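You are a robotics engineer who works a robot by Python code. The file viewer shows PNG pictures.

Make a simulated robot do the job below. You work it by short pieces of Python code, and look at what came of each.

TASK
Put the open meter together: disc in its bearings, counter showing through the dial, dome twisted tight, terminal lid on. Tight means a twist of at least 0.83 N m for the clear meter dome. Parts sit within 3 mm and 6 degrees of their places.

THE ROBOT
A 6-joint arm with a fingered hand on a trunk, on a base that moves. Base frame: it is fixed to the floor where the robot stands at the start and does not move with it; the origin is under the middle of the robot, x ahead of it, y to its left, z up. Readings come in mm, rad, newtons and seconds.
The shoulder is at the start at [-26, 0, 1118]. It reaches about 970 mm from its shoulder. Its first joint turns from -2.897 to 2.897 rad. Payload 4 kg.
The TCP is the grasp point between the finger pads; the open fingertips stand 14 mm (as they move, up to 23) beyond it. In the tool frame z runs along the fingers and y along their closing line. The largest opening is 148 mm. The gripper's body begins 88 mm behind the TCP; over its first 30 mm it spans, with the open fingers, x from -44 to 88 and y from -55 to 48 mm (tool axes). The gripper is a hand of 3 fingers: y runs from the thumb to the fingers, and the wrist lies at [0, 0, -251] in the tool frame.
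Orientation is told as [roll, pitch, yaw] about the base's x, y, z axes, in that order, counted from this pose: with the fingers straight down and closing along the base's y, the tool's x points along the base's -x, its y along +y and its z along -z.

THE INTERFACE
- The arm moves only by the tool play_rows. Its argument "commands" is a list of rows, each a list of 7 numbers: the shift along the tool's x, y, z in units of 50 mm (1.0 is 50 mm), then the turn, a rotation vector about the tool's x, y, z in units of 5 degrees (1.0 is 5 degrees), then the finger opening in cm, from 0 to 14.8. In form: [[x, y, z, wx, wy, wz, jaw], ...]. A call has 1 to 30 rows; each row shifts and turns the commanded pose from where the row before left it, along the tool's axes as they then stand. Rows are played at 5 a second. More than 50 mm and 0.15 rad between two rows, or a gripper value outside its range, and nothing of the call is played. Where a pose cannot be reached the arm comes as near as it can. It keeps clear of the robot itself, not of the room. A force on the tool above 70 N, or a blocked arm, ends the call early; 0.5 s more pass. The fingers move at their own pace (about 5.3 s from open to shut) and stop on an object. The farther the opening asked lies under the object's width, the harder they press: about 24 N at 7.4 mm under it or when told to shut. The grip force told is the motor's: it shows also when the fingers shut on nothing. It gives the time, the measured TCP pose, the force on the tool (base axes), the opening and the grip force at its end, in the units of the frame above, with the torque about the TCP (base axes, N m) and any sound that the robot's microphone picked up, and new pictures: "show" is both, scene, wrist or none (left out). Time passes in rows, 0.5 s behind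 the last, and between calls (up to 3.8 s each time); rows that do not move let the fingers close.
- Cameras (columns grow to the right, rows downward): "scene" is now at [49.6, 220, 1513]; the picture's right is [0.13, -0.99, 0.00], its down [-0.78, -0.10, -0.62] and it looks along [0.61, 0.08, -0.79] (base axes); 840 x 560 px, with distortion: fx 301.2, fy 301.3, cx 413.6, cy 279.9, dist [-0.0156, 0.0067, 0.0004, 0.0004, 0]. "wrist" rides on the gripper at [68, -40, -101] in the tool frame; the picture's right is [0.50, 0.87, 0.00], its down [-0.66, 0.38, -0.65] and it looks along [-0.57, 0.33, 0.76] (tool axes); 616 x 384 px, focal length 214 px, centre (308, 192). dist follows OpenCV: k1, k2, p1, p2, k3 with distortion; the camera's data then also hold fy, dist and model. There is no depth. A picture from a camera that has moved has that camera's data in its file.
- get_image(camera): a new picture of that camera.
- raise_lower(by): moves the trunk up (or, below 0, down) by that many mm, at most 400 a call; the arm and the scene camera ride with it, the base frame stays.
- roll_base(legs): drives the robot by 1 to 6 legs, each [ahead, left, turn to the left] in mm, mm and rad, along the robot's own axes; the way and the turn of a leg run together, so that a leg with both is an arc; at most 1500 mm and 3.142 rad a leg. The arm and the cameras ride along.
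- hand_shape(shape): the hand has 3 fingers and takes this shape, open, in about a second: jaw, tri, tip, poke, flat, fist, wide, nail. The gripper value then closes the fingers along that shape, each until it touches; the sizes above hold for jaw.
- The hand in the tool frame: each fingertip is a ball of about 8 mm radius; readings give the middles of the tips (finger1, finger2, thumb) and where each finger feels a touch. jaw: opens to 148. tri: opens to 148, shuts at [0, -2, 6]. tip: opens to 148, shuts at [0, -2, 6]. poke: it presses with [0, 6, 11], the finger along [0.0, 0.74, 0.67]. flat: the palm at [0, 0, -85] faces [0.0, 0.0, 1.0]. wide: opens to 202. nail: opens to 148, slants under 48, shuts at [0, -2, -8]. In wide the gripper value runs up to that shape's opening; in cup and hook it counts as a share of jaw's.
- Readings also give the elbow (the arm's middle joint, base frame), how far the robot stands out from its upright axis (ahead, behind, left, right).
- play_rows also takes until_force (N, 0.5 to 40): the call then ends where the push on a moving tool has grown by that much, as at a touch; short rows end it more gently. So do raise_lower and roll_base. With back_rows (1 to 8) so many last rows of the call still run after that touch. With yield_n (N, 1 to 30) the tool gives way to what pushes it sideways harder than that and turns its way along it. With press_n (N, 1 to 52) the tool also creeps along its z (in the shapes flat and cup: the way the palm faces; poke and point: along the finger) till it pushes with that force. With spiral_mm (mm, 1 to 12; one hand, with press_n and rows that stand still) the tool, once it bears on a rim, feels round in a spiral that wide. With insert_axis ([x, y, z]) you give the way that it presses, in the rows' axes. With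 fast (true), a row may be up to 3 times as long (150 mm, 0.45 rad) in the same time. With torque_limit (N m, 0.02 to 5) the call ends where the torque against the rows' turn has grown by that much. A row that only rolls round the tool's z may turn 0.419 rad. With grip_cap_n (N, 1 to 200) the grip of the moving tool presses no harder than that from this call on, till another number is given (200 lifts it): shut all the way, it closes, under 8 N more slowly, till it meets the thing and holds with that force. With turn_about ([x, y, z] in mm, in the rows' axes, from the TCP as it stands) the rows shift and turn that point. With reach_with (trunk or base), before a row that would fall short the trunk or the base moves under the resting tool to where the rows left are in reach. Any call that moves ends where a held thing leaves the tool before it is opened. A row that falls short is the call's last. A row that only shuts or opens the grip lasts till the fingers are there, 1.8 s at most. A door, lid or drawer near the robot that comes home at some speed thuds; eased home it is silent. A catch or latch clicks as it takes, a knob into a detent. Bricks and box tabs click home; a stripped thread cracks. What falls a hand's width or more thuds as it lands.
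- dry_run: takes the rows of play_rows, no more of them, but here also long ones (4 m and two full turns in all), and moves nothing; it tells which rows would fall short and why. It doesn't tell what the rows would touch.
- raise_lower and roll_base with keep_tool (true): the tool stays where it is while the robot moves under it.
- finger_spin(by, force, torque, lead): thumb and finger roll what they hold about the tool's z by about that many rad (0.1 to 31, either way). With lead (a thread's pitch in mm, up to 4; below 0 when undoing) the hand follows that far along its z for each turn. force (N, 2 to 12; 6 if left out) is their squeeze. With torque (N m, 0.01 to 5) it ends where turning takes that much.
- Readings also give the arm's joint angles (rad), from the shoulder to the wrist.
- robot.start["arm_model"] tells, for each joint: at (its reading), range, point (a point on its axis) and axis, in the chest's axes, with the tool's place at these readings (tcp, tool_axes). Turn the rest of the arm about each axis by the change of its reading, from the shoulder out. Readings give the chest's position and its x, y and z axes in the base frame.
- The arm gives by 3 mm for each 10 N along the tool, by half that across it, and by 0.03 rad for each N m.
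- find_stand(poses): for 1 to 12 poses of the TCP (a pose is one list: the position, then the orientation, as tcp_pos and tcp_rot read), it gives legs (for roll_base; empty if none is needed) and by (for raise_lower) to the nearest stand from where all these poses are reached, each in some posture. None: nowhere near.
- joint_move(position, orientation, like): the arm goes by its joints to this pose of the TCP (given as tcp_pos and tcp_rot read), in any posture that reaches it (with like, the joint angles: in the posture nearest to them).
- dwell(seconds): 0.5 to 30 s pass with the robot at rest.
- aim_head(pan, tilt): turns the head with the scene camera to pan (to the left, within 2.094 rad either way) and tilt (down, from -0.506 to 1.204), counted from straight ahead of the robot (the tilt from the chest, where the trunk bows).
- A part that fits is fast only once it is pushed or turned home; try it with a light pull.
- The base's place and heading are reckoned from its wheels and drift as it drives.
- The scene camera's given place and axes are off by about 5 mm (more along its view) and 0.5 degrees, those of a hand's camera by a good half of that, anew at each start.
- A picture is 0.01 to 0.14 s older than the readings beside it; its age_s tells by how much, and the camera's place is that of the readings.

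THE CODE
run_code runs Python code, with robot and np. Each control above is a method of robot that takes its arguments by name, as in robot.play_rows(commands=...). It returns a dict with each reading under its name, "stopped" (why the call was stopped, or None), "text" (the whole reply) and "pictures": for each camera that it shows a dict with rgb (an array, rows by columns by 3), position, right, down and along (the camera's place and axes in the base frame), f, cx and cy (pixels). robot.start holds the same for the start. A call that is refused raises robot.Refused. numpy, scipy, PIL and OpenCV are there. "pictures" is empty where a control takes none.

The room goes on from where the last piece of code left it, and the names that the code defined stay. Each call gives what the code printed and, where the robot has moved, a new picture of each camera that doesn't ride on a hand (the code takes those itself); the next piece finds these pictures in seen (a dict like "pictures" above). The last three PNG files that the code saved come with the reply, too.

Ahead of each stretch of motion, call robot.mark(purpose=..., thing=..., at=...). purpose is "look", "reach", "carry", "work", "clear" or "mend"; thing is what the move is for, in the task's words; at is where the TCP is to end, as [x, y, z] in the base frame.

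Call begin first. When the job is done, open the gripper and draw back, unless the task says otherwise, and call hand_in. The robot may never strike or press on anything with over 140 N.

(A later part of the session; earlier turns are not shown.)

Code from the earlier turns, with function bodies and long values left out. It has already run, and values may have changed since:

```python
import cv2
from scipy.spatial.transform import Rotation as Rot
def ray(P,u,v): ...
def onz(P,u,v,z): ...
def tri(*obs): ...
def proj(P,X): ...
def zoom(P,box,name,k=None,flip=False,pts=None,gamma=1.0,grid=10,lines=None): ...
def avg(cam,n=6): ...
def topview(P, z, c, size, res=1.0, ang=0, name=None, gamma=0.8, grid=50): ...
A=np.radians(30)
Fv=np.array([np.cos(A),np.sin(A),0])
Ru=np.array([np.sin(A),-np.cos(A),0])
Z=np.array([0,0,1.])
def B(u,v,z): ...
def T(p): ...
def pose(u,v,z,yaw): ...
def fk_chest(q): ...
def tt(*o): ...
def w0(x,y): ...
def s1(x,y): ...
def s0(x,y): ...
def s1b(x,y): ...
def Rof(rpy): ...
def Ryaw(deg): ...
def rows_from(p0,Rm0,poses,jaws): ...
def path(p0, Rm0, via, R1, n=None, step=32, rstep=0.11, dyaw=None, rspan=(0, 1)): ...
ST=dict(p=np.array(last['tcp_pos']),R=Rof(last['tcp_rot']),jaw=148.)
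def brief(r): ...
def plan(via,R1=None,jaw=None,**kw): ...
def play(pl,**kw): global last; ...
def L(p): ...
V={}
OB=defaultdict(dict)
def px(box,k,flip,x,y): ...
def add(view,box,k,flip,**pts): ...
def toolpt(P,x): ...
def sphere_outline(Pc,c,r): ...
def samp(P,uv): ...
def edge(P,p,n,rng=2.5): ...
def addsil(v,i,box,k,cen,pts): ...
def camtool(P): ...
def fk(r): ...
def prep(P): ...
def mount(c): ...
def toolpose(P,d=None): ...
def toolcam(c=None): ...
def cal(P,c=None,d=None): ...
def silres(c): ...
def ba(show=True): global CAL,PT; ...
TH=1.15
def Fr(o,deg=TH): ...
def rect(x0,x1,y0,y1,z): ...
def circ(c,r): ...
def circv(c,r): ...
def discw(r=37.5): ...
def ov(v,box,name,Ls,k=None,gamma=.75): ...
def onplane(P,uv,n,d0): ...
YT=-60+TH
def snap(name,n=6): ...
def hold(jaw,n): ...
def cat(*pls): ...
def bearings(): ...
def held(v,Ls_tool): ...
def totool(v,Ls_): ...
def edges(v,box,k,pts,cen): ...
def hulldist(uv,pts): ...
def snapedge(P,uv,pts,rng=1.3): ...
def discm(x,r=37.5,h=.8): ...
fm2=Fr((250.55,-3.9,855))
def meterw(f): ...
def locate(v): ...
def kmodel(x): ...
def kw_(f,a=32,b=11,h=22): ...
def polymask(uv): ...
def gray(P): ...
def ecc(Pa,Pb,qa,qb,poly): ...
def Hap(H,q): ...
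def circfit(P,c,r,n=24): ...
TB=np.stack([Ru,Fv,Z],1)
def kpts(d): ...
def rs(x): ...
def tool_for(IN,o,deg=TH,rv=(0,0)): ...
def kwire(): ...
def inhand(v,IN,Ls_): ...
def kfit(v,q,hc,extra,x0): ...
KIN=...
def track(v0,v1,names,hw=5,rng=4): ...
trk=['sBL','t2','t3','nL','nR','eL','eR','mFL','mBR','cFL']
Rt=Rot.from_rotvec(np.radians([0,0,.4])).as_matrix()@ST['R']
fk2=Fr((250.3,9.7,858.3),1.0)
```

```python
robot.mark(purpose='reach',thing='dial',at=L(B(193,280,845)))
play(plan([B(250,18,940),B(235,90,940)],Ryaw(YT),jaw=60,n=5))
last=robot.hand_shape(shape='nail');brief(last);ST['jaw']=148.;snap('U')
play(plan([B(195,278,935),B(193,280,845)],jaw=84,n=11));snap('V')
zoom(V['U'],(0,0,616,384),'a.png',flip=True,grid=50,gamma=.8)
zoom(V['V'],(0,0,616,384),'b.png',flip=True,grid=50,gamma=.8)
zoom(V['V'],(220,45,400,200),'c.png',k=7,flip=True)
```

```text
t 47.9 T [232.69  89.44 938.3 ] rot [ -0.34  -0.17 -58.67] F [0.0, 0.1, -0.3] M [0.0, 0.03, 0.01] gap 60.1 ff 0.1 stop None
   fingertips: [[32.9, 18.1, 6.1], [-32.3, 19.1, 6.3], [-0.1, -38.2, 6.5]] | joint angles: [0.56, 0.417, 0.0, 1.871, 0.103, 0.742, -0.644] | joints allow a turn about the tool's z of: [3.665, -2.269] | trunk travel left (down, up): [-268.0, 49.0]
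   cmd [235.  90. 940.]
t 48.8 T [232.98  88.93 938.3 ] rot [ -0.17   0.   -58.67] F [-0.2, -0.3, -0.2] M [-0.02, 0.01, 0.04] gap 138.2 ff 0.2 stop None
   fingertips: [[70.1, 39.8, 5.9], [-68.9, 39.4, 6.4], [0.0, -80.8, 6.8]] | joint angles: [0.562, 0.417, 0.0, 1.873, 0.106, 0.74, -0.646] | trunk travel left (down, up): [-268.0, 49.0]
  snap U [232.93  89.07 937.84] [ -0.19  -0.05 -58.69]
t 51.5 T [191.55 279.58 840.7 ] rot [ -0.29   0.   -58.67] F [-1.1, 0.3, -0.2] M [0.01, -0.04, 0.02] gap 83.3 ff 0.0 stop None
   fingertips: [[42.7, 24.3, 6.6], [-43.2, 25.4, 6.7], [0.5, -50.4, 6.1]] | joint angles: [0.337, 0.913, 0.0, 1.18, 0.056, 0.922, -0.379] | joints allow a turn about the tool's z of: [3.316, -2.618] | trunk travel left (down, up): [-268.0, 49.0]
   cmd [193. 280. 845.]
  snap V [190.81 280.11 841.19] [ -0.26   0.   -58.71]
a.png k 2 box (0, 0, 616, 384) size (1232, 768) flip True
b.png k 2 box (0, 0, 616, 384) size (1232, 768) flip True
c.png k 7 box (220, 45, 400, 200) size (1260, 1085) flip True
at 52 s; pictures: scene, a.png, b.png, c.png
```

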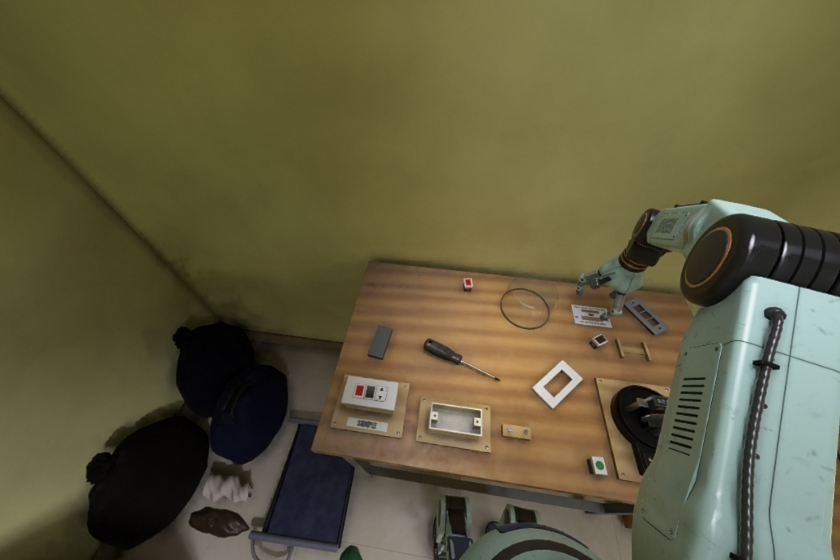

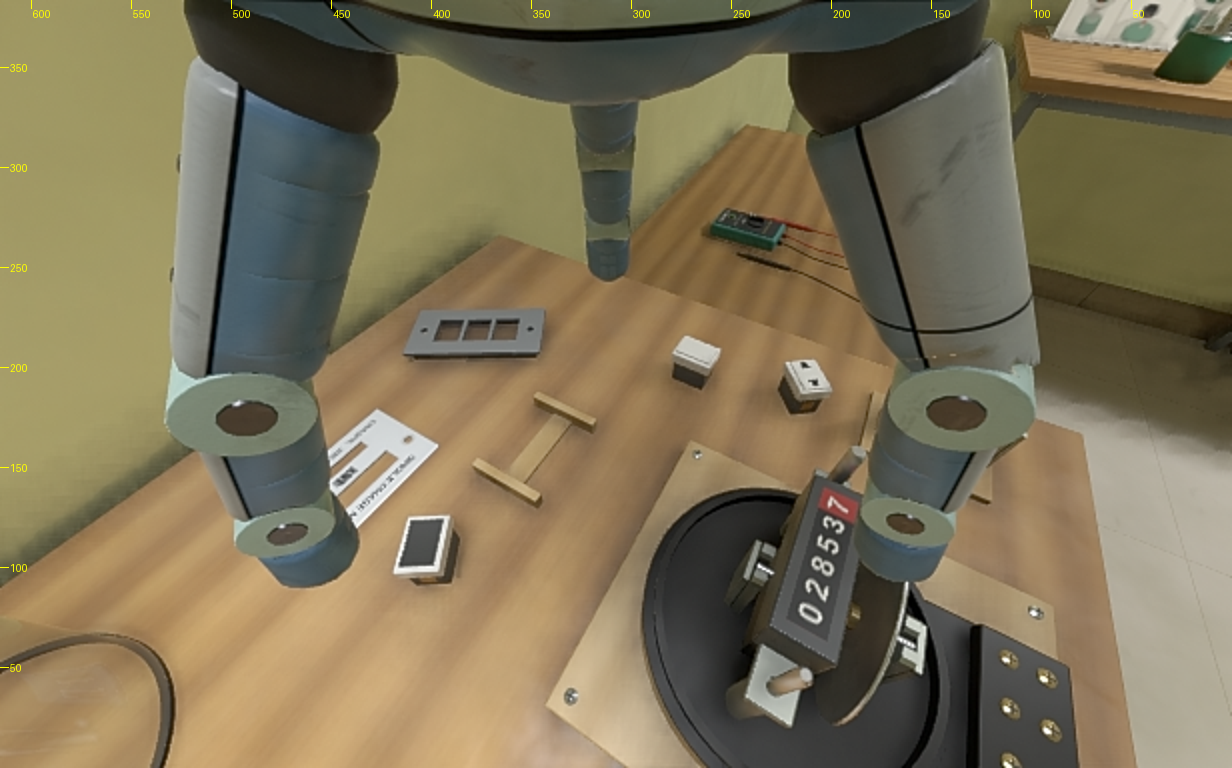

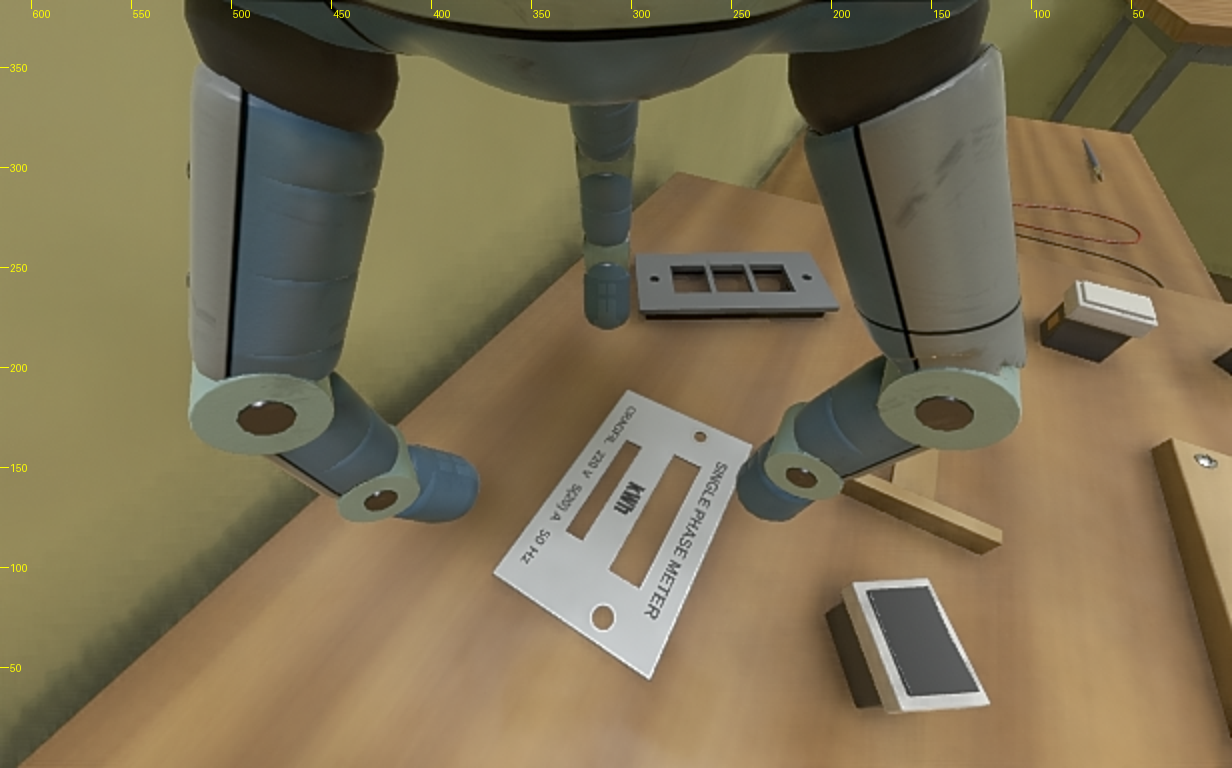

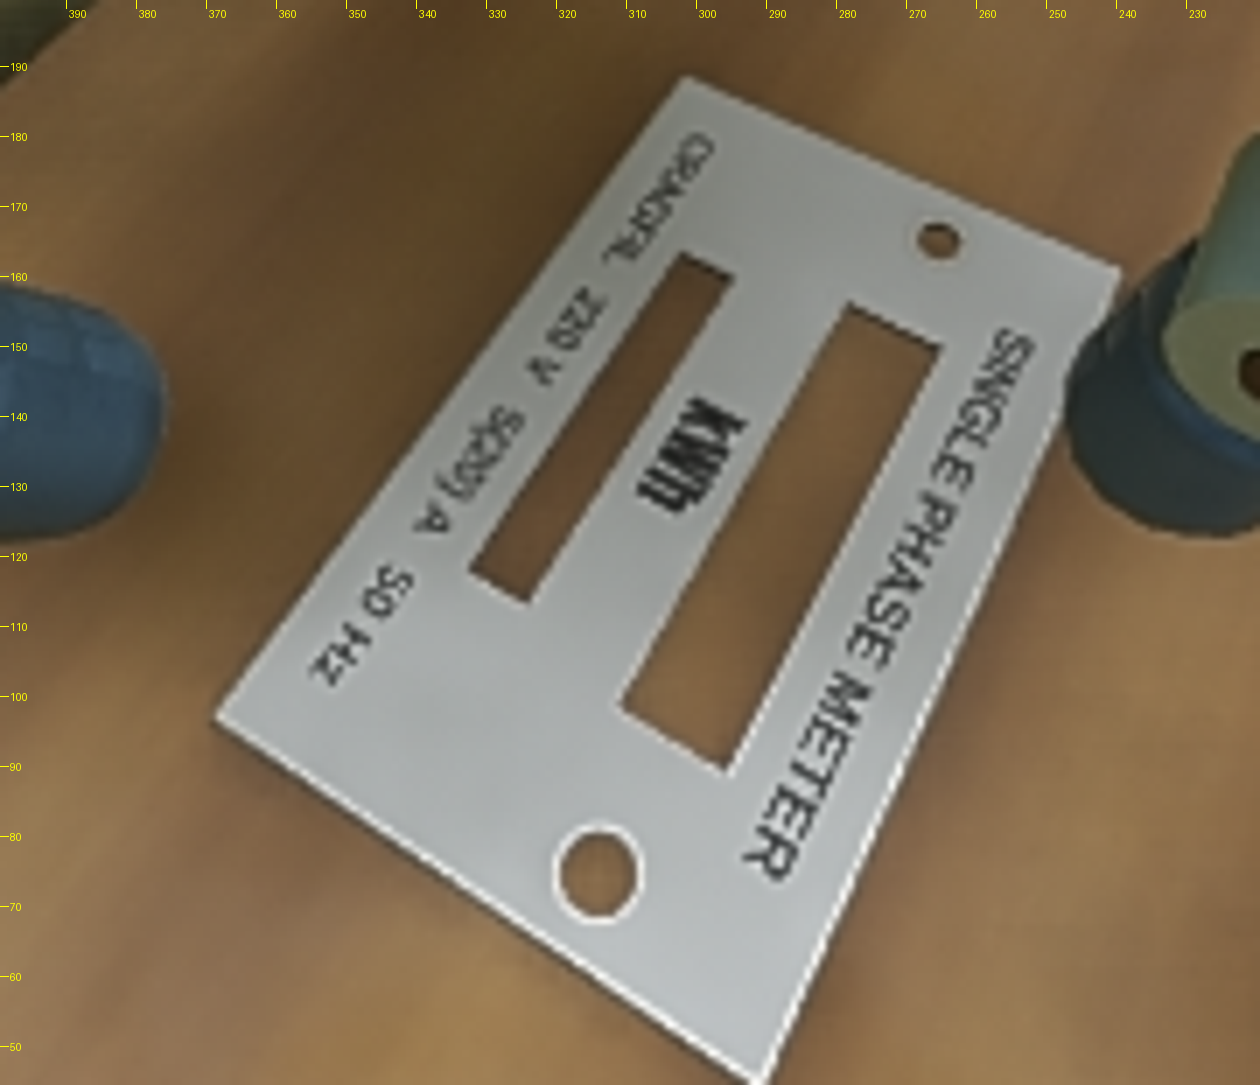

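```python
ST['p']=ST['p']+B(232.9,89.1,938)-B(235,90,940);ST['R']=V['U']['R0']
bV=(220,45,400,200)
add('V',bV,7,True,dBL=(211,717),dBR=(686,74),dFR=(1123,269),dhL=(598,873),dhR=(939,240),dw0=(620,705),dw1=(726,772),dw2=(945,346),dw3=(848,300),ds0=(467,570),ds1=(527,605),ds2=(736,274),ds3=(680,250))
add('V',(0,0,616,384),2,True,dFL=(650.5,679),gH=(807,277.5),gH2=(654.5,279),sBR=(1206,461),gE=(840,309),gD=(808,252))
add('U',(0,0,616,384),2,True,dBR=(378,409),dFR=(439,445.5),dhR=(407,439),gH=(530,328),gH2=(424,330),sBR=(697.5,455),sBL=(571,696.5),sFR=(1036,612),t4=(1009,659),t8=(1047,678),t3=(1010,708.5),t7=(1051,730.5),gC=(403,354),gD=(546,308.5))
OB['dFR'].pop('A');OB['cFL']={k:v for k,v in OB['cFL'].items() if k in 'ABS'}
ba(('d','pin','sh','sB','sF','t'))
zoom(V['V'],(270,35,380,110),'a.png',k=12,flip=True)
```

```text
A [ 0.07 -0.42  0.26  0.08  0.03 -0.03] [171.24 -10.02 991.48]
B [-0.28 -0.72 -0.27  0.01  0.01 -0.06] [265.59 -20.68 961.21]
K [-0.05  0.16 -0.18  0.01 -0.01 -0.01] [-348.08  260.71  849.1 ]
O [ 0.31 -0.06  0.   -0.03 -0.02  0.01] [249.46  15.73 916.41]
P [ 0.17  0.16  0.03 -0.01 -0.   -0.  ] [250.68  17.6  912.39]
Q [ 0.19  0.09 -0.05  0.   -0.01 -0.02] [250.83  14.85 912.52]
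R [-0.48 -0.13 -0.34 -0.    0.01  0.01] [250.65  15.38 903.16]
T [-0.49 -0.04 -0.25  0.01 -0.   -0.  ] [250.64  15.39 903.36]
U [ 0.49 -0.05  0.27 -0.01  0.03  0.  ] [233.22  89.46 938.11]
C [ 0.18  0.07  0.77  0.01 -0.03  0.03] [410.79 -55.   905.35]
G [-0.1   0.29 -0.38  0.01  0.02  0.02] [250.35 -12.37 911.41]
H [-0.21  0.17  0.14 -0.01 -0.   -0.01] [249.57 -10.38 892.72]
V [-0.11  0.58  0.3  -0.02 -0.    0.02] [190.25 280.3  841.49]
W1 [ 0.49 -0.15  0.4  -0.02 -0.05  0.02] [-239.57   24.96 1091.29]
L [-0.05 -0.2  -0.4  -0.01  0.    0.01] [-345.22  259.56  804.15]
F [-0.15  0.1  -0.2  -0.    0.01  0.01] [420.68 -61.13 871.18]
D [ 0.01  0.05  0.08  0.01 -0.01 -0.01] [421.52 -62.34 856.52]
cal [-2.59 -0.77  1.17  0.14 -0.19  0.37  1.54 -0.57  9.41 -0.12 -0.34 -0.75 -0.78 -0.02] 
sd  [0.27 0.45 0.82 0.08 0.06 0.05 1.66 1.55 1.45 0.11 0.11 0.07 0.5  0.26] rms px 0.19960689028441767 sil 0.4985927659927345
sBL [172.8   74.68 788.44] {'A': 0.2, 'B': 0.1, 'S': 0.4, 'K': 0.5, 'O': 0.2, 'P': 0.1, 'Q': 0.1, 'R': 0.2, 'T': 0.1, 'U': 0.4}
sBR [324.79  77.08 789.45] {'A': 0.1, 'B': 0.1, 'S': 0.2, 'C': 0.4, 'G': 0.3, 'H': 0.3, 'V': 0.1, 'U': 0.4}
pinL [208.71   9.75 892.06] {'A': 0.1, 'B': 0.2, 'G': 0.4, 'H': 0.1, 'O': 0.6}
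pinR [292.27  10.24 893.84] {'A': 0.3, 'B': 0.2, 'S': 0.2, 'C': 0.1}
shL [208.49   8.86 858.4 ] {'A': 0.5, 'B': 0.2, 'G': 0.0, 'H': 0.3}
shR [291.91   9.94 858.71] {'A': 0.1, 'B': 0.1, 'C': 0.1}
t1 [222.36 -87.02 817.68] {'A': 0.1, 'B': 0.1, 'S': 0.1}
t2 [242.13 -86.67 817.74] {'A': 0.2, 'B': 0.2, 'S': 0.0, 'G': 0.3, 'O': 0.2, 'P': 0.1, 'Q': 0.1, 'R': 0.1, 'T': 0.2}
t3 [262.17 -86.44 817.6 ] {'A': 0.1, 'B': 0.0, 'S': 0.3, 'G': 0.3, 'H': 0.1, 'O': 0.2, 'P': 0.1, 'Q': 0.1, 'R': 0.1, 'T': 0.2, 'U': 0.2}
t4 [282.2  -85.9  817.67] {'A': 0.2, 'B': 0.1, 'S': 0.1, 'G': 0.1, 'H': 0.3, 'U': 0.1}
t5 [ 222.81 -100.95  816.73] {'A': 0.1, 'S': 0.2}
t6 [ 242.42 -100.63  818.1 ] {'A': 0.1, 'B': 0.1, 'S': 0.1}
t7 [ 262.34 -100.24  817.92] {'A': 0.0, 'B': 0.0, 'S': 0.2, 'U': 0.1}
t8 [282.43 -99.9  817.61] {'A': 0.1, 'B': 0.1, 'S': 0.1, 'U': 0.0}
sFR [ 328.23 -114.76  789.9 ] {'A': 0.2, 'B': 0.1, 'S': 0.1, 'U': 0.1}
dBL [142.79 299.61 781.72] {'A': 0.2, 'S': 0.3, 'W1': 0.3, 'V': 0.1}
dBR [242.73 301.4  780.09] {'A': 0.5, 'B': 0.6, 'S': 0.2, 'V': 0.2, 'U': 0.1}
dFR [243.38 237.88 780.13] {'B': 0.4, 'S': 0.2, 'V': 0.3, 'U': 0.2}
dFL [144.44 236.66 778.17] {'A': 0.7, 'S': 0.1, 'W1': 0.4, 'V': 0.3}
dhL [151.1  258.25 781.54] {'A': 0.1, 'S': 0.1, 'W1': 0.2, 'V': 0.1}
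dhR [234.81 259.62 781.48] {'A': 0.2, 'B': 0.1, 'S': 0.1, 'V': 0.1, 'U': 0.3}
gE [348.83 226.43 787.8 ] {'A': 1.2, 'B': 0.8, 'S': 0.6, 'C': 1.2, 'V': 0.3}
a.png k 12 box (270, 35, 380, 110) size (1320, 900) flip True
at 52 s; pictures: a.png
```

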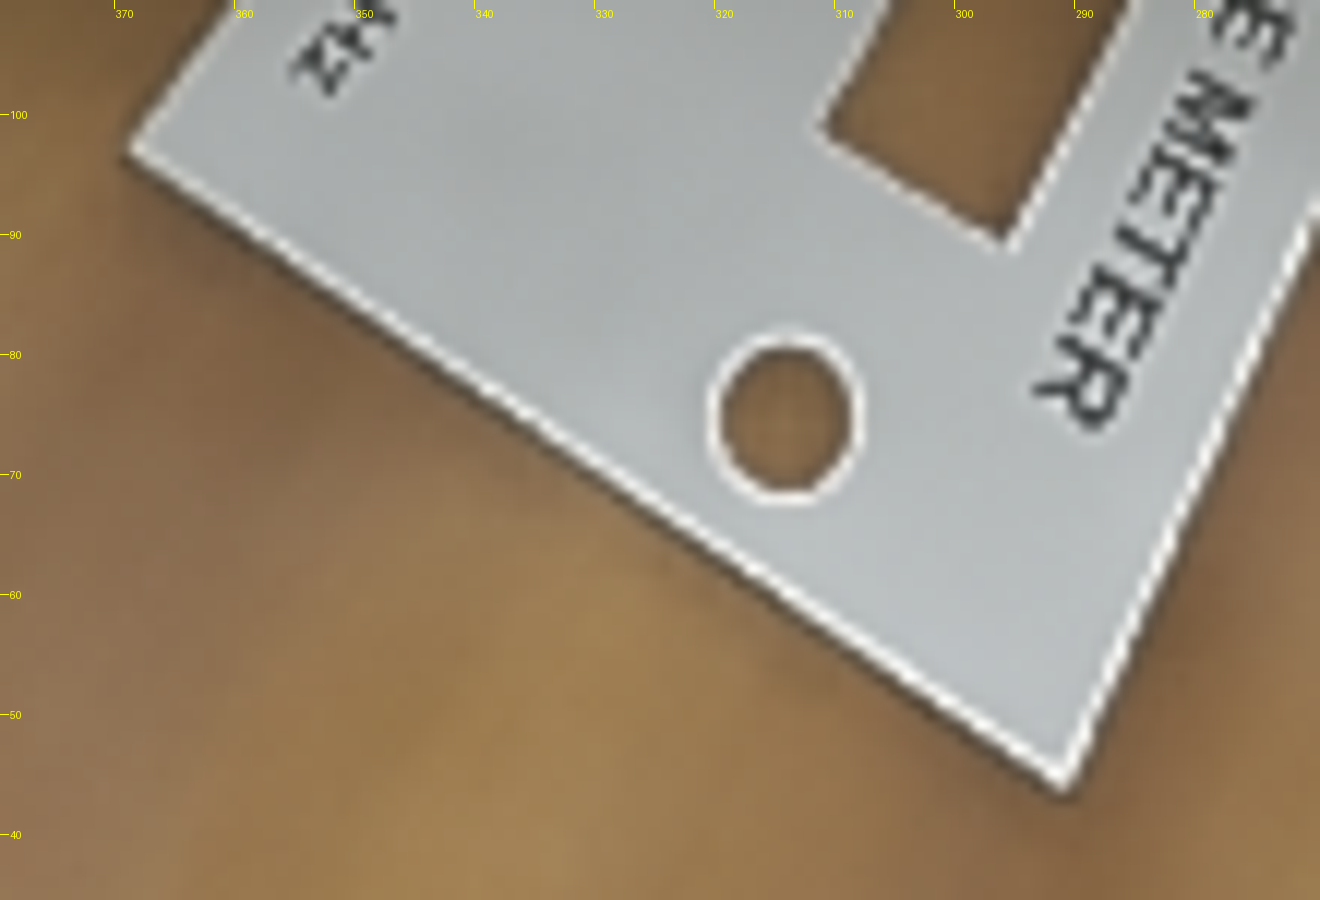

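```python
Vc=cal(V['V']);zt=781.3
D={n:T(onz(Vc,*OB[n]['V'],zt)) for n in OB if n.startswith('d') and 'V' in OB[n]}
c=(D['dhL']+D['dhR'])/2;a=np.arctan2(*(D['dhR']-D['dhL'])[[1,0]]);print(c,np.degrees(a));Rz=Rot.from_rotvec([0,0,a]).as_matrix()
for n in D: print(n,(D[n]-c)@Rz)
for n,r in(('dhL',6),('dhR',3)):
    cc,ax=circfit(V['V'],OB[n]['V'],r);E=np.array([edge(V['V'],cc+r*np.array([np.cos(a),np.sin(a)]),[np.cos(a),np.sin(a)],1.5)[0] for a in np.arange(20)*np.pi/10]);X=np.array([T(onz(Vc,*e,zt)) for e in E]);print(n,cv2.fitEllipse(X[:,:2].astype(np.float32)))
topview(Vc,zt,B(*c),(130,110),.12,A+a,'a.png',grid=10,gamma=1)
print(last['text'])
print(robot.dry_run(commands=[[0,0,0,0,0,0,4.6]])['text'])
```

```text
[192.96 258.96 781.3 ] 0.8356219719012876
dBL [-49.54  41.61   0.  ]
dBR [49.73 41.31  0.  ]
dFR [ 49.51 -21.7    0.  ]
dFL [-49.09 -21.66   0.  ]
dhL [-41.88  -0.     0.  ]
dhR [41.88 -0.    0.  ]
dw0 [-27.52   6.09   0.  ]
dw1 [-27.71  -6.36   0.  ]
dw2 [28.06 -6.6   0.  ]
dw3 [27.99  6.28  0.  ]
ds0 [-23.77  27.69   0.  ]
ds1 [-23.69  19.96   0.  ]
ds2 [24.34 20.01  0.  ]
ds3 [23.92 27.82  0.  ]
dhL ((151.06710815429688, 258.25665283203125), (7.204037666320801, 7.313276290893555), 178.74746704101562)
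dhR ((234.73184204101562, 259.5078125), (5.289344310760498, 5.543156147003174), 81.09922790527344)
time_s: 51.5
tcp_pos: [887.9, 373.9, 840.7]
tcp_rot: [-0.005, 0.0, -1.024]
ft_force: [-1.1, 0.3, -0.2]
torque: [0.01, -0.04, 0.02]
finger_gap: 83.3
finger_force: 0.0
shape: nail
fingertips: [[42.7, 24.3, 6.6], [-43.2, 25.4, 6.7], [0.5, -50.4, 6.1]]
joint angles: [0.337, 0.913, 0.0, 1.18, 0.056, 0.922, -0.379]
elbow: [595.4, 326.5, 1273.7]
joints allow a turn about the tool's z of: [3.316, -2.618]
trunk travel left (down, up): [-268.0, 49.0]
robot x, y, heading: [282.8, 266.0, 0.532]
stands out: [634.0, 283.0, 334.0, 284.0]
chest position: [235.7, 232.2, 1121.6]
chest axes: [[0.8506, 0.5071, -0.1394], [-0.5121, 0.859, 0.0001], [0.1198, 0.0713, 0.9902]]
head pan, tilt: [0.129, 0.906]
every row is in reach
fingertips at the last pose, as now bent (base frame): [[887.0, 424.0, 838.0], [932.0, 350.0, 838.0], [845.0, 348.0, 838.0]]
at 52 s; pictures: scene, a.png
```

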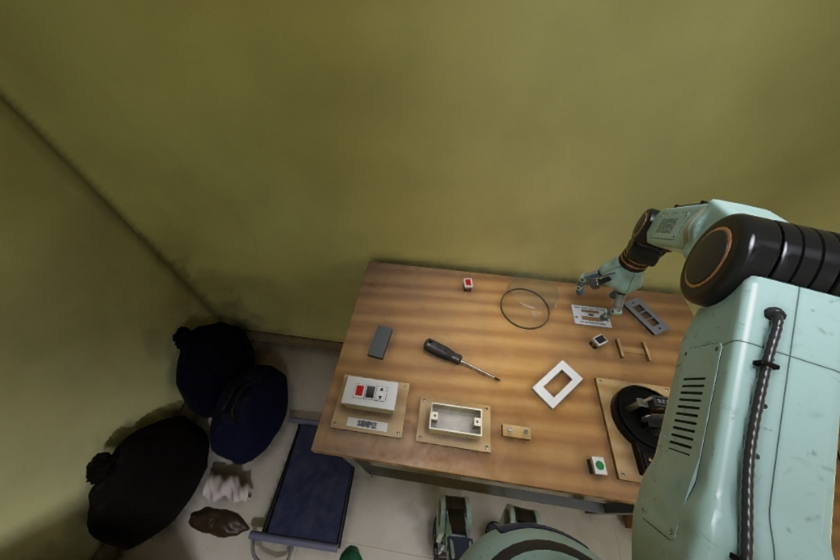

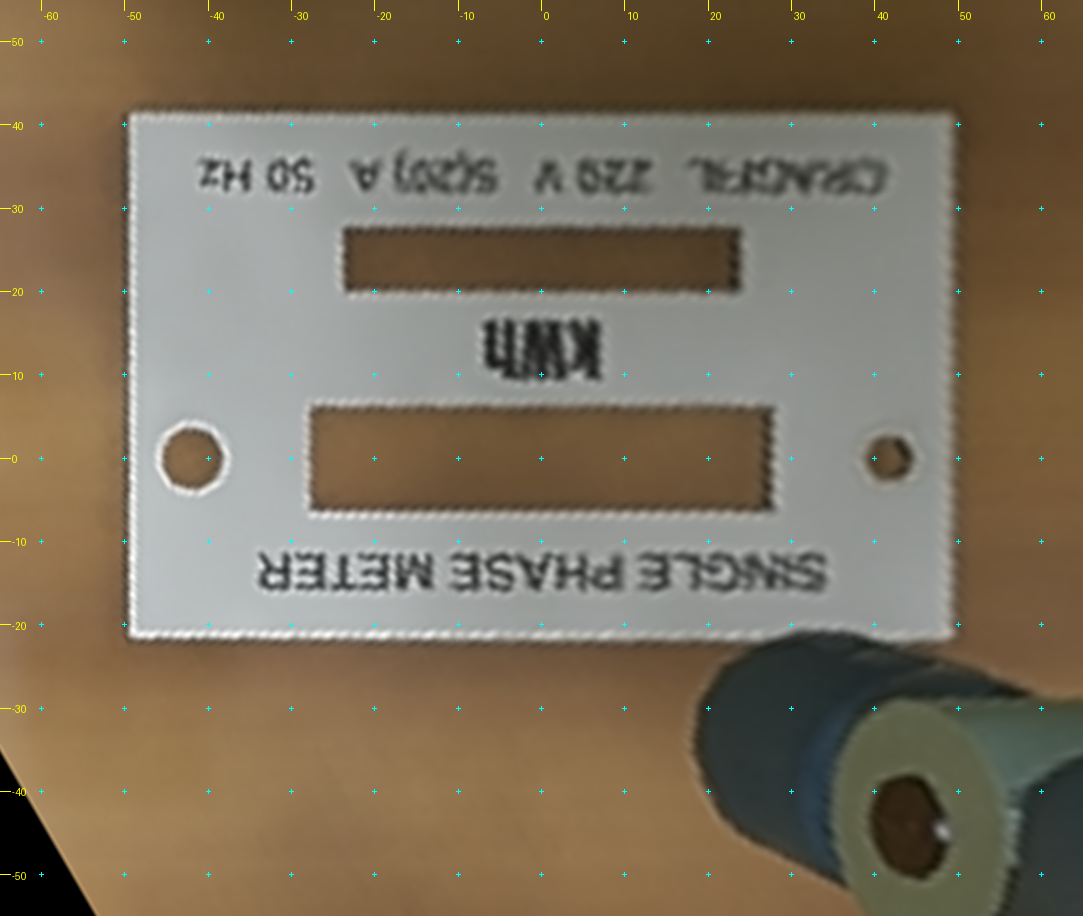

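```python
fdl=Fr((192.96,258.96,781.3),.84)
def dwire(): return [rect(-49.7,49.7,-21.8,41.7,0),rect(-28,28,-6.5,6.5,0),rect(-24,24,20,28,0),circ((-42,0,0),3.7),circ((42,0,0),2.9)]
g=fdl((0.5,32,19))[0]
robot.mark(purpose='reach',thing='dial',at=L(g))
play(plan([g+20*Z,g],Ryaw(-60+.84),jaw=48,n=7));snap('W')
ov('W',(190,40,430,240),'a.png',[fdl(l) for l in dwire()]+[B(*l[:2],781.3)+circ((0,0,0),1.5) for l in T(toolpt(V['W'],V['W']['tips']))],gamma=1)
zoom(V['W'],(190,100,430,250),'b.png',k=6,flip=True,gamma=.7)
print(T(toolpt(V['W'],V['W']['tips'])))
```

```text
t 53.3 T [195.74 291.83 801.9 ] rot [  0.23  -0.06 -59.13] F [-0.3, 0.3, -0.2] M [-0.01, 0.0, 0.01] gap 48.1 ff 0.1 stop None
   fingertips: [[26.7, 16.5, -7.9], [-26.5, 15.5, -7.5], [-0.9, -32.1, -8.2]] | joint angles: [0.337, 1.012, 0.0, 1.098, 0.061, 0.897, -0.374] | joints allow a turn about the tool's z of: [3.316, -2.618] | trunk travel left (down, up): [-268.0, 49.0]
   cmd [192.99 290.96 800.3 ]
  snap W [195.16 292.19 801.77] [  0.2   -0.03 -59.18]
a.png k 5 box (190, 40, 430, 240) size (1200, 1000) flip True
b.png k 6 box (190, 100, 430, 250) size (1440, 900) flip True
[[168.78 307.89 809.84]
 [221.99 307.7  809.49]
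 [197.12 259.71 809.97]]
at 53 s; pictures: scene, a.png, b.png
```

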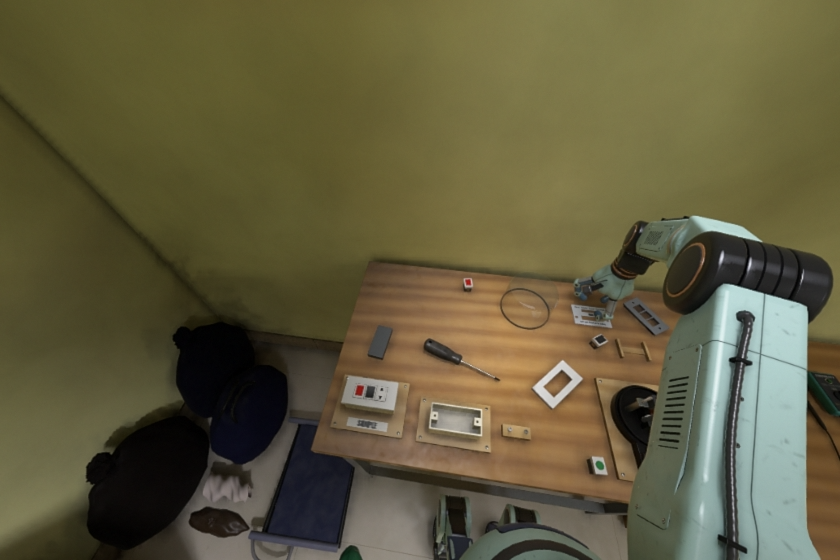

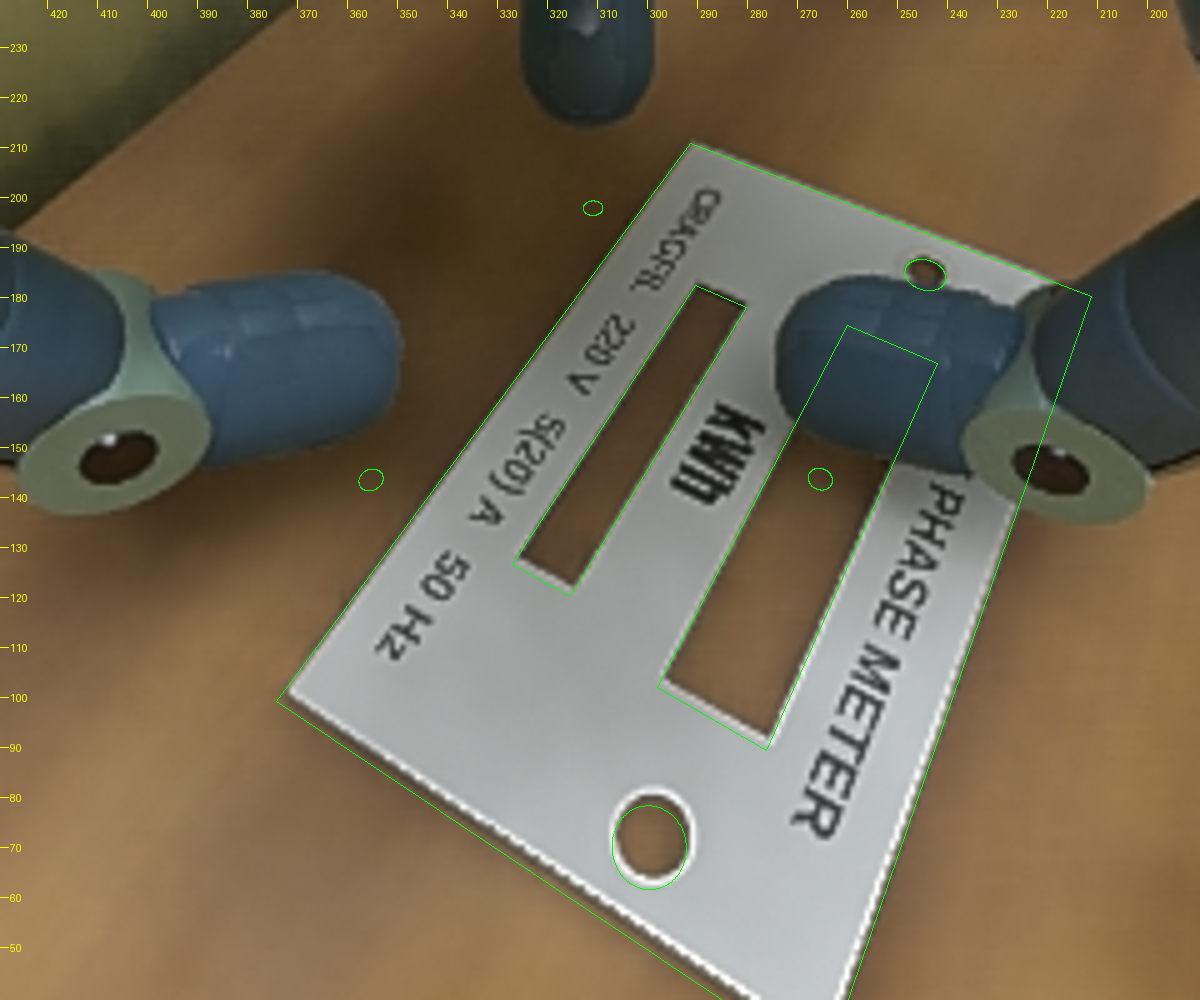

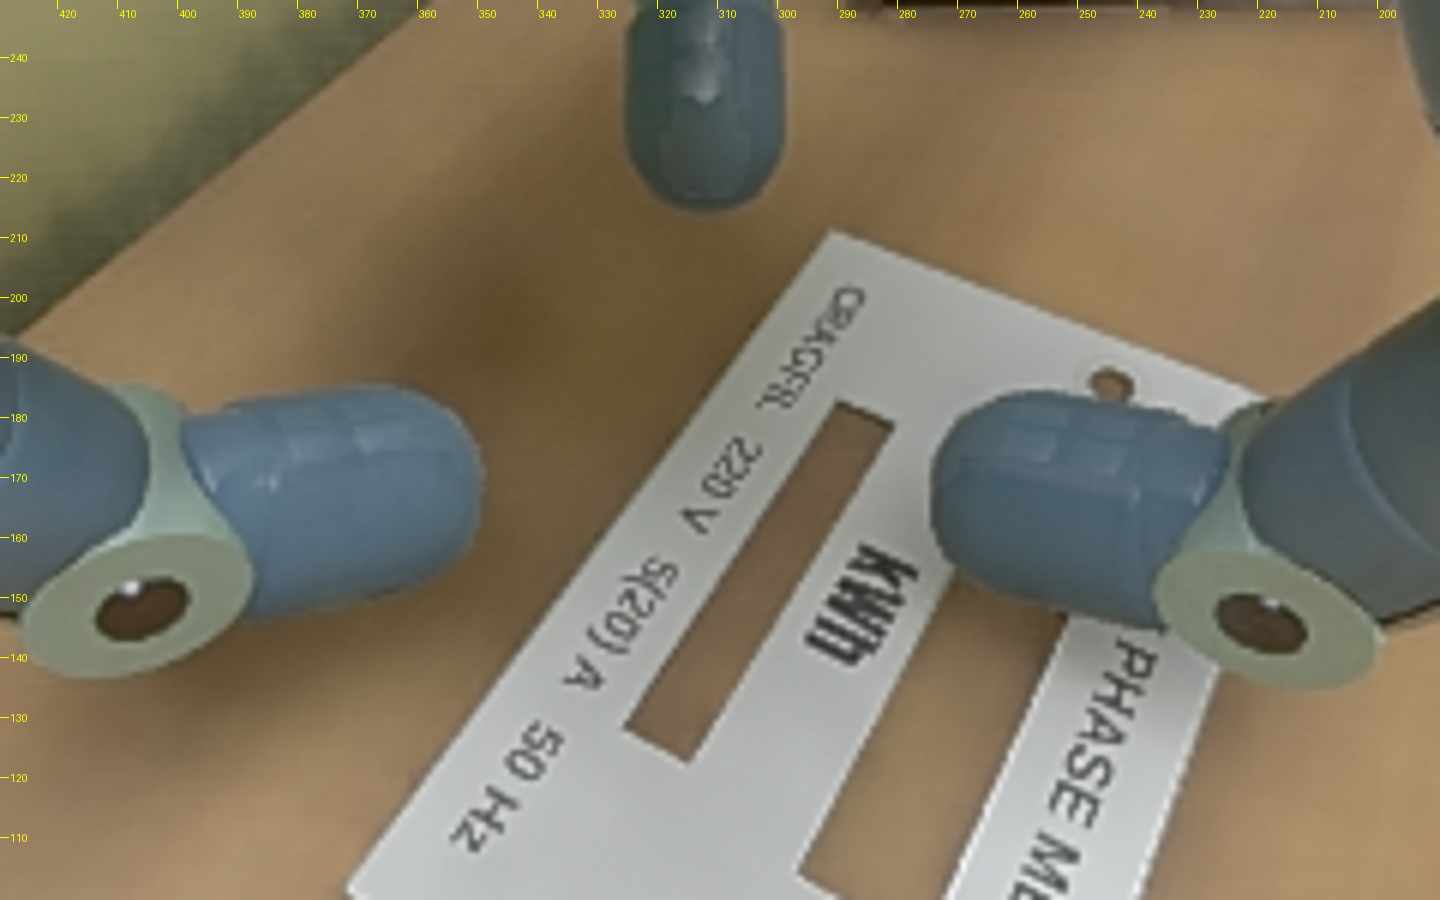

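```python
ST['p']=ST['p']-(B(232.9,89.1,938)-B(235,90,940))
bW=(190,100,430,250)
add('W',bW,6,True,dBR=(831,228),dBL=(346,890),ds0=(622,728),ds1=(689,763),ds2=(897,424),ds3=(836,399),dw0=(797,873),dhR=(1111,386));add('W',(190,40,430,240),5,True,dhL=(652,836),dw1=(769,739))
ba(('d',))
Wc=cal(V['W']);zt=781.0
D={n:T(onz(Wc,*OB[n]['W'],zt)) for n in OB if n.startswith('d') and 'W' in OB[n]};print(D)
c=(D['dhL']+D['dhR'])/2;fdl=Fr(c,.84);err=toolpose(V['W'])[0]-ST['p'];print('err',err@TB)
g=fdl((0,32,0))[0]-err*[1,1,0]
play(plan([g+10*Z,g-2*Z],n=9),until_force=3);snap('X')
print(T(toolpt(V['X'],V['X']['tips'])));print(last.get('touch'))
ov('X',(190,50,430,250),'a.png',[fdl(l) for l in dwire()],gamma=.8)
```

```text
A [ 0.08 -0.41  0.25  0.07  0.03 -0.03] [171.24 -10.02 991.48]
B [-0.29 -0.73 -0.24  0.01  0.01 -0.06] [265.59 -20.7  961.24]
K [ 0.04  0.16 -0.21  0.01 -0.01 -0.  ] [-348.02  260.79  849.07]
O [ 0.32 -0.09  0.01 -0.03 -0.02  0.01] [249.49  15.72 916.42]
P [ 0.18  0.13  0.04 -0.01 -0.   -0.  ] [250.71  17.6  912.39]
Q [ 0.2   0.06 -0.04  0.   -0.01 -0.02] [250.86  14.84 912.53]
R [-0.47 -0.16 -0.34 -0.    0.01  0.01] [250.68  15.38 903.16]
T [-0.48 -0.07 -0.24  0.01 -0.   -0.  ] [250.67  15.38 903.36]
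U [ 0.52 -0.08  0.31 -0.01  0.03  0.  ] [233.26  89.48 938.14]
C [ 0.16  0.04  0.76  0.01 -0.03  0.03] [410.81 -55.03 905.34]
G [-0.1   0.27 -0.37  0.01  0.02  0.02] [250.37 -12.38 911.42]
H [-0.2   0.15  0.14 -0.01 -0.   -0.01] [249.6  -10.38 892.72]
V [ 0.06  0.43  0.21 -0.02 -0.01  0.01] [190.46 280.38 841.4 ]
W1 [ 0.5  -0.2   0.39 -0.02 -0.05  0.02] [-239.52   24.94 1091.27]
W [-0.46  0.55  0.01  0.01  0.01  0.  ] [194.46 292.07 801.78]
L [ 0.03 -0.21 -0.4  -0.01  0.    0.01] [-345.16  259.63  804.14]
F [-0.16  0.06 -0.19 -0.    0.01  0.01] [420.7  -61.16 871.18]
D [-0.    0.02  0.08  0.01 -0.01 -0.01] [421.55 -62.36 856.52]
cal [-2.55 -0.78  1.04  0.14 -0.2   0.38  1.41 -0.55  9.56 -0.12 -0.33 -0.75 -0.65 -0.03] 
sd  [0.27 0.44 0.81 0.08 0.06 0.05 1.65 1.53 1.43 0.11 0.11 0.07 0.48 0.26] rms px 0.19880953987062938 sil 0.5036255191419596
dBL [143.24 299.53 781.39] {'A': 0.1, 'S': 0.4, 'W1': 0.1, 'V': 0.6, 'W': 0.4}
dBR [243.03 301.64 780.12] {'A': 0.5, 'B': 0.8, 'S': 0.2, 'V': 0.2, 'U': 0.2, 'W': 0.3}
dFR [243.54 237.93 780.11] {'B': 0.4, 'S': 0.2, 'V': 0.3, 'U': 0.2}
dFL [144.63 236.73 778.03] {'A': 0.7, 'S': 0.1, 'W1': 0.4, 'V': 0.3}
dhL [151.23 258.39 781.41] {'A': 0.1, 'S': 0.1, 'W1': 0.3, 'V': 0.0, 'W': 0.1}
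dhR [234.93 259.63 781.37] {'A': 0.2, 'B': 0.1, 'S': 0.1, 'V': 0.0, 'U': 0.4, 'W': 0.2}
gE [348.99 226.45 787.76] {'A': 1.2, 'B': 0.8, 'S': 0.6, 'C': 1.2, 'V': 0.3}
dw0 [166.08 265.07 779.22] {'V': 0.0, 'W': 0.0}
dw1 [165.43 252.22 781.5 ] {'V': 0.1, 'W': 0.1}
ds0 [169.03 286.43 781.09] {'V': 0.0, 'W': 0.0}
ds1 [168.84 278.43 782.51] {'V': 0.1, 'W': 0.1}
ds2 [218.98 280.14 778.18] {'V': 0.1, 'W': 0.0}
ds3 [217.61 287.75 779.64] {'V': 0.1, 'W': 0.1}
{'dBL': array([143.44, 299.52, 781.  ]), 'dBR': array([242.45, 301.53, 781.  ]), 'dhL': array([151.26, 258.47, 781.  ]), 'dhR': array([235.13, 259.6 , 781.  ]), 'dw0': array([165.53, 264.85, 781.  ]), 'dw1': array([165.56, 252.22, 781.  ]), 'ds0': array([169.06, 286.45, 781.  ]), 'ds1': array([169.37, 278.86, 781.  ]), 'ds2': array([216.89, 279.4 , 781.  ]), 'ds3': array([216.61, 287.35, 781.  ])}
err [-0.63  0.2  -0.52]
t 55.7 T [191.24 290.04 779.4 ] rot [  0.23  -0.06 -59.13] F [-0.4, -0.9, 0.4] M [-0.01, 0.01, -0.01] gap 48.3 ff 0.0 stop stopped in row 9: the force on the tool changed by as much as was asked; the commanded pose now lies on the row's line, as far along as the tool got
   fingertips: [[26.7, 16.5, -7.9], [-28.4, 15.9, -8.2], [-0.9, -32.1, -8.2]] | touch: [-, [-24.2, 13.4, -0.3], [-0.4, -28.8, 0.1]] | joint angles: [0.33, 1.047, 0.0, 1.096, 0.061, 0.866, -0.368] | joints allow a turn about the tool's z of: [3.316, -2.618] | trunk travel left (down, up): [-268.0, 49.0] | stopped in row 9: the force on the tool changed by as much as was asked; the commanded pose now lies on the row's line, as far along as the tool got
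   cmd [191.24 290.04 779.4 ]
  snap X [190.87 290.8  779.76] [  0.22  -0.05 -59.18]
[[164.28 306.1  787.34]
 [219.39 306.33 787.69]
 [192.62 257.92 787.47]]
[None, [-24.2, 13.4, -0.3], [-0.4, -28.8, 0.1]]
a.png k 5 box (190, 50, 430, 250) size (1200, 1000) flip True
at 56 s; pictures: scene, a.png
```

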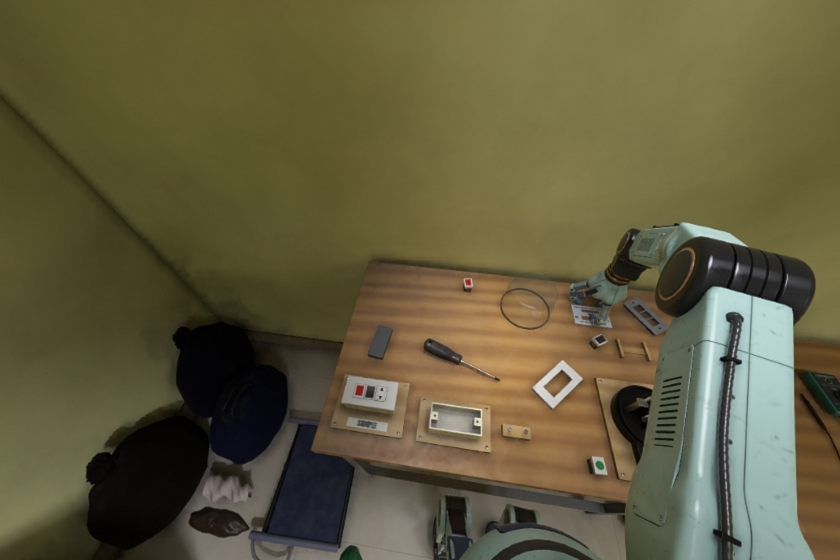

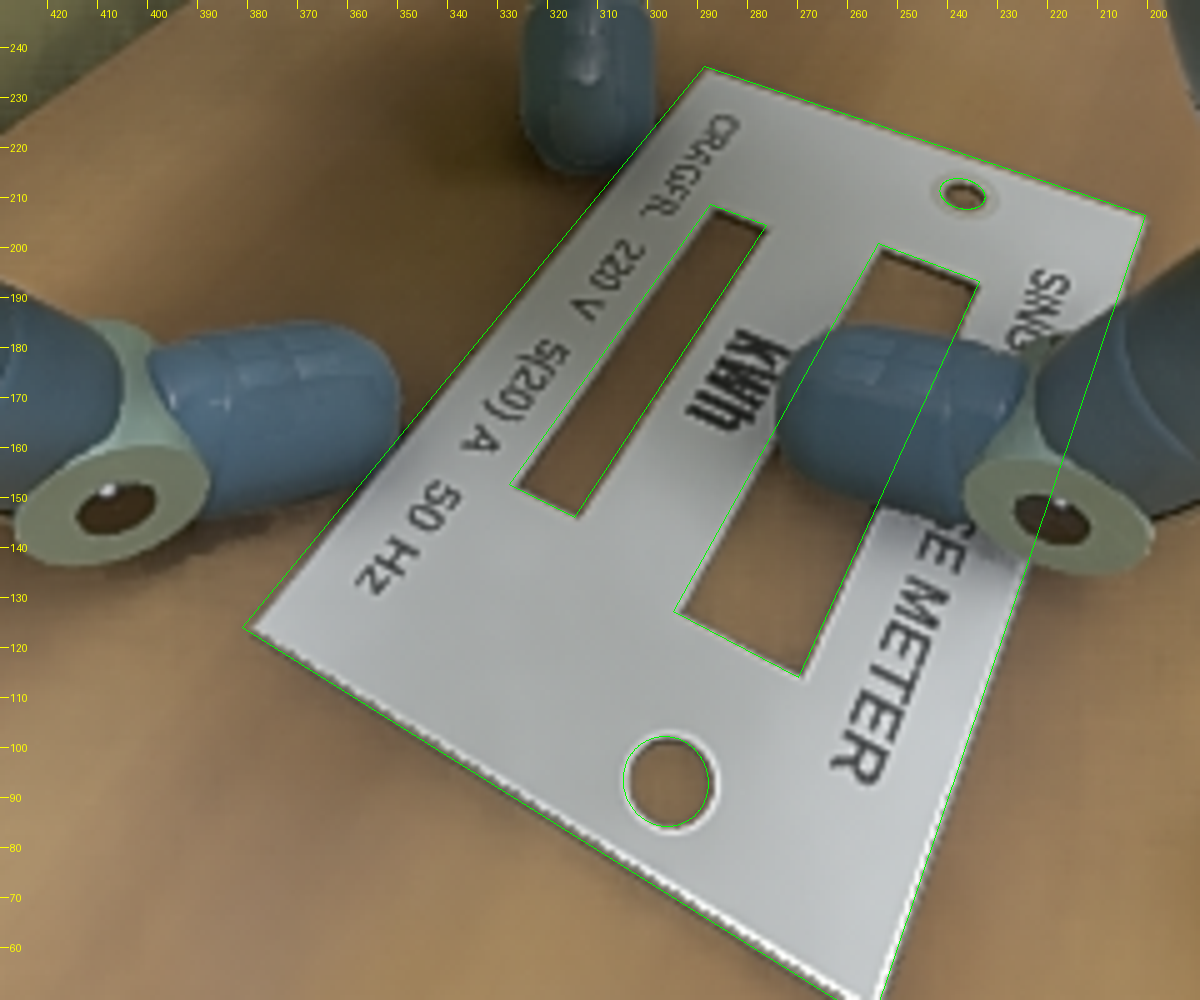

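```python
ST['p']=V['X']['p0'];ST['R']=Ryaw(-60+.84)
play(cat(hold(48,2),hold(0,4)),press_n=3,grip_cap_n=5);snap('Y')
ov('Y',(190,50,430,250),'a.png',[fdl(l) for l in dwire()],gamma=.8)
```

```text
t 57.4 T [193.19 290.41 780.  ] rot [  0.11  -0.06 -59.13] F [1.4, -0.7, 2.7] M [0.0, 0.04, -0.02] gap 45.6 ff 5.1 stop None
   mean force: [-0.06, 0.24, 2.58] | fingertips: [[23.9, 15.0, -9.5], [-23.2, 15.6, -9.3], [-0.9, -32.1, -8.2]] | touch: [[22.4, 9.1, -1.3], [-21.7, 8.2, -1.9], [-2.5, -28.2, -0.9]] | joint angles: [0.33, 1.049, 0.0, 1.093, 0.061, 0.866, -0.368] | joints allow a turn about the tool's z of: [3.316, -2.618] | trunk travel left (down, up): [-268.0, 49.0]
   cmd [193.19 290.41 780.  ]
  snap Y [191.5  290.89 779.67] [  0.17   0.03 -59.13]
a.png k 5 box (190, 50, 430, 250) size (1200, 1000) flip True
at 57 s; pictures: scene, a.png
```

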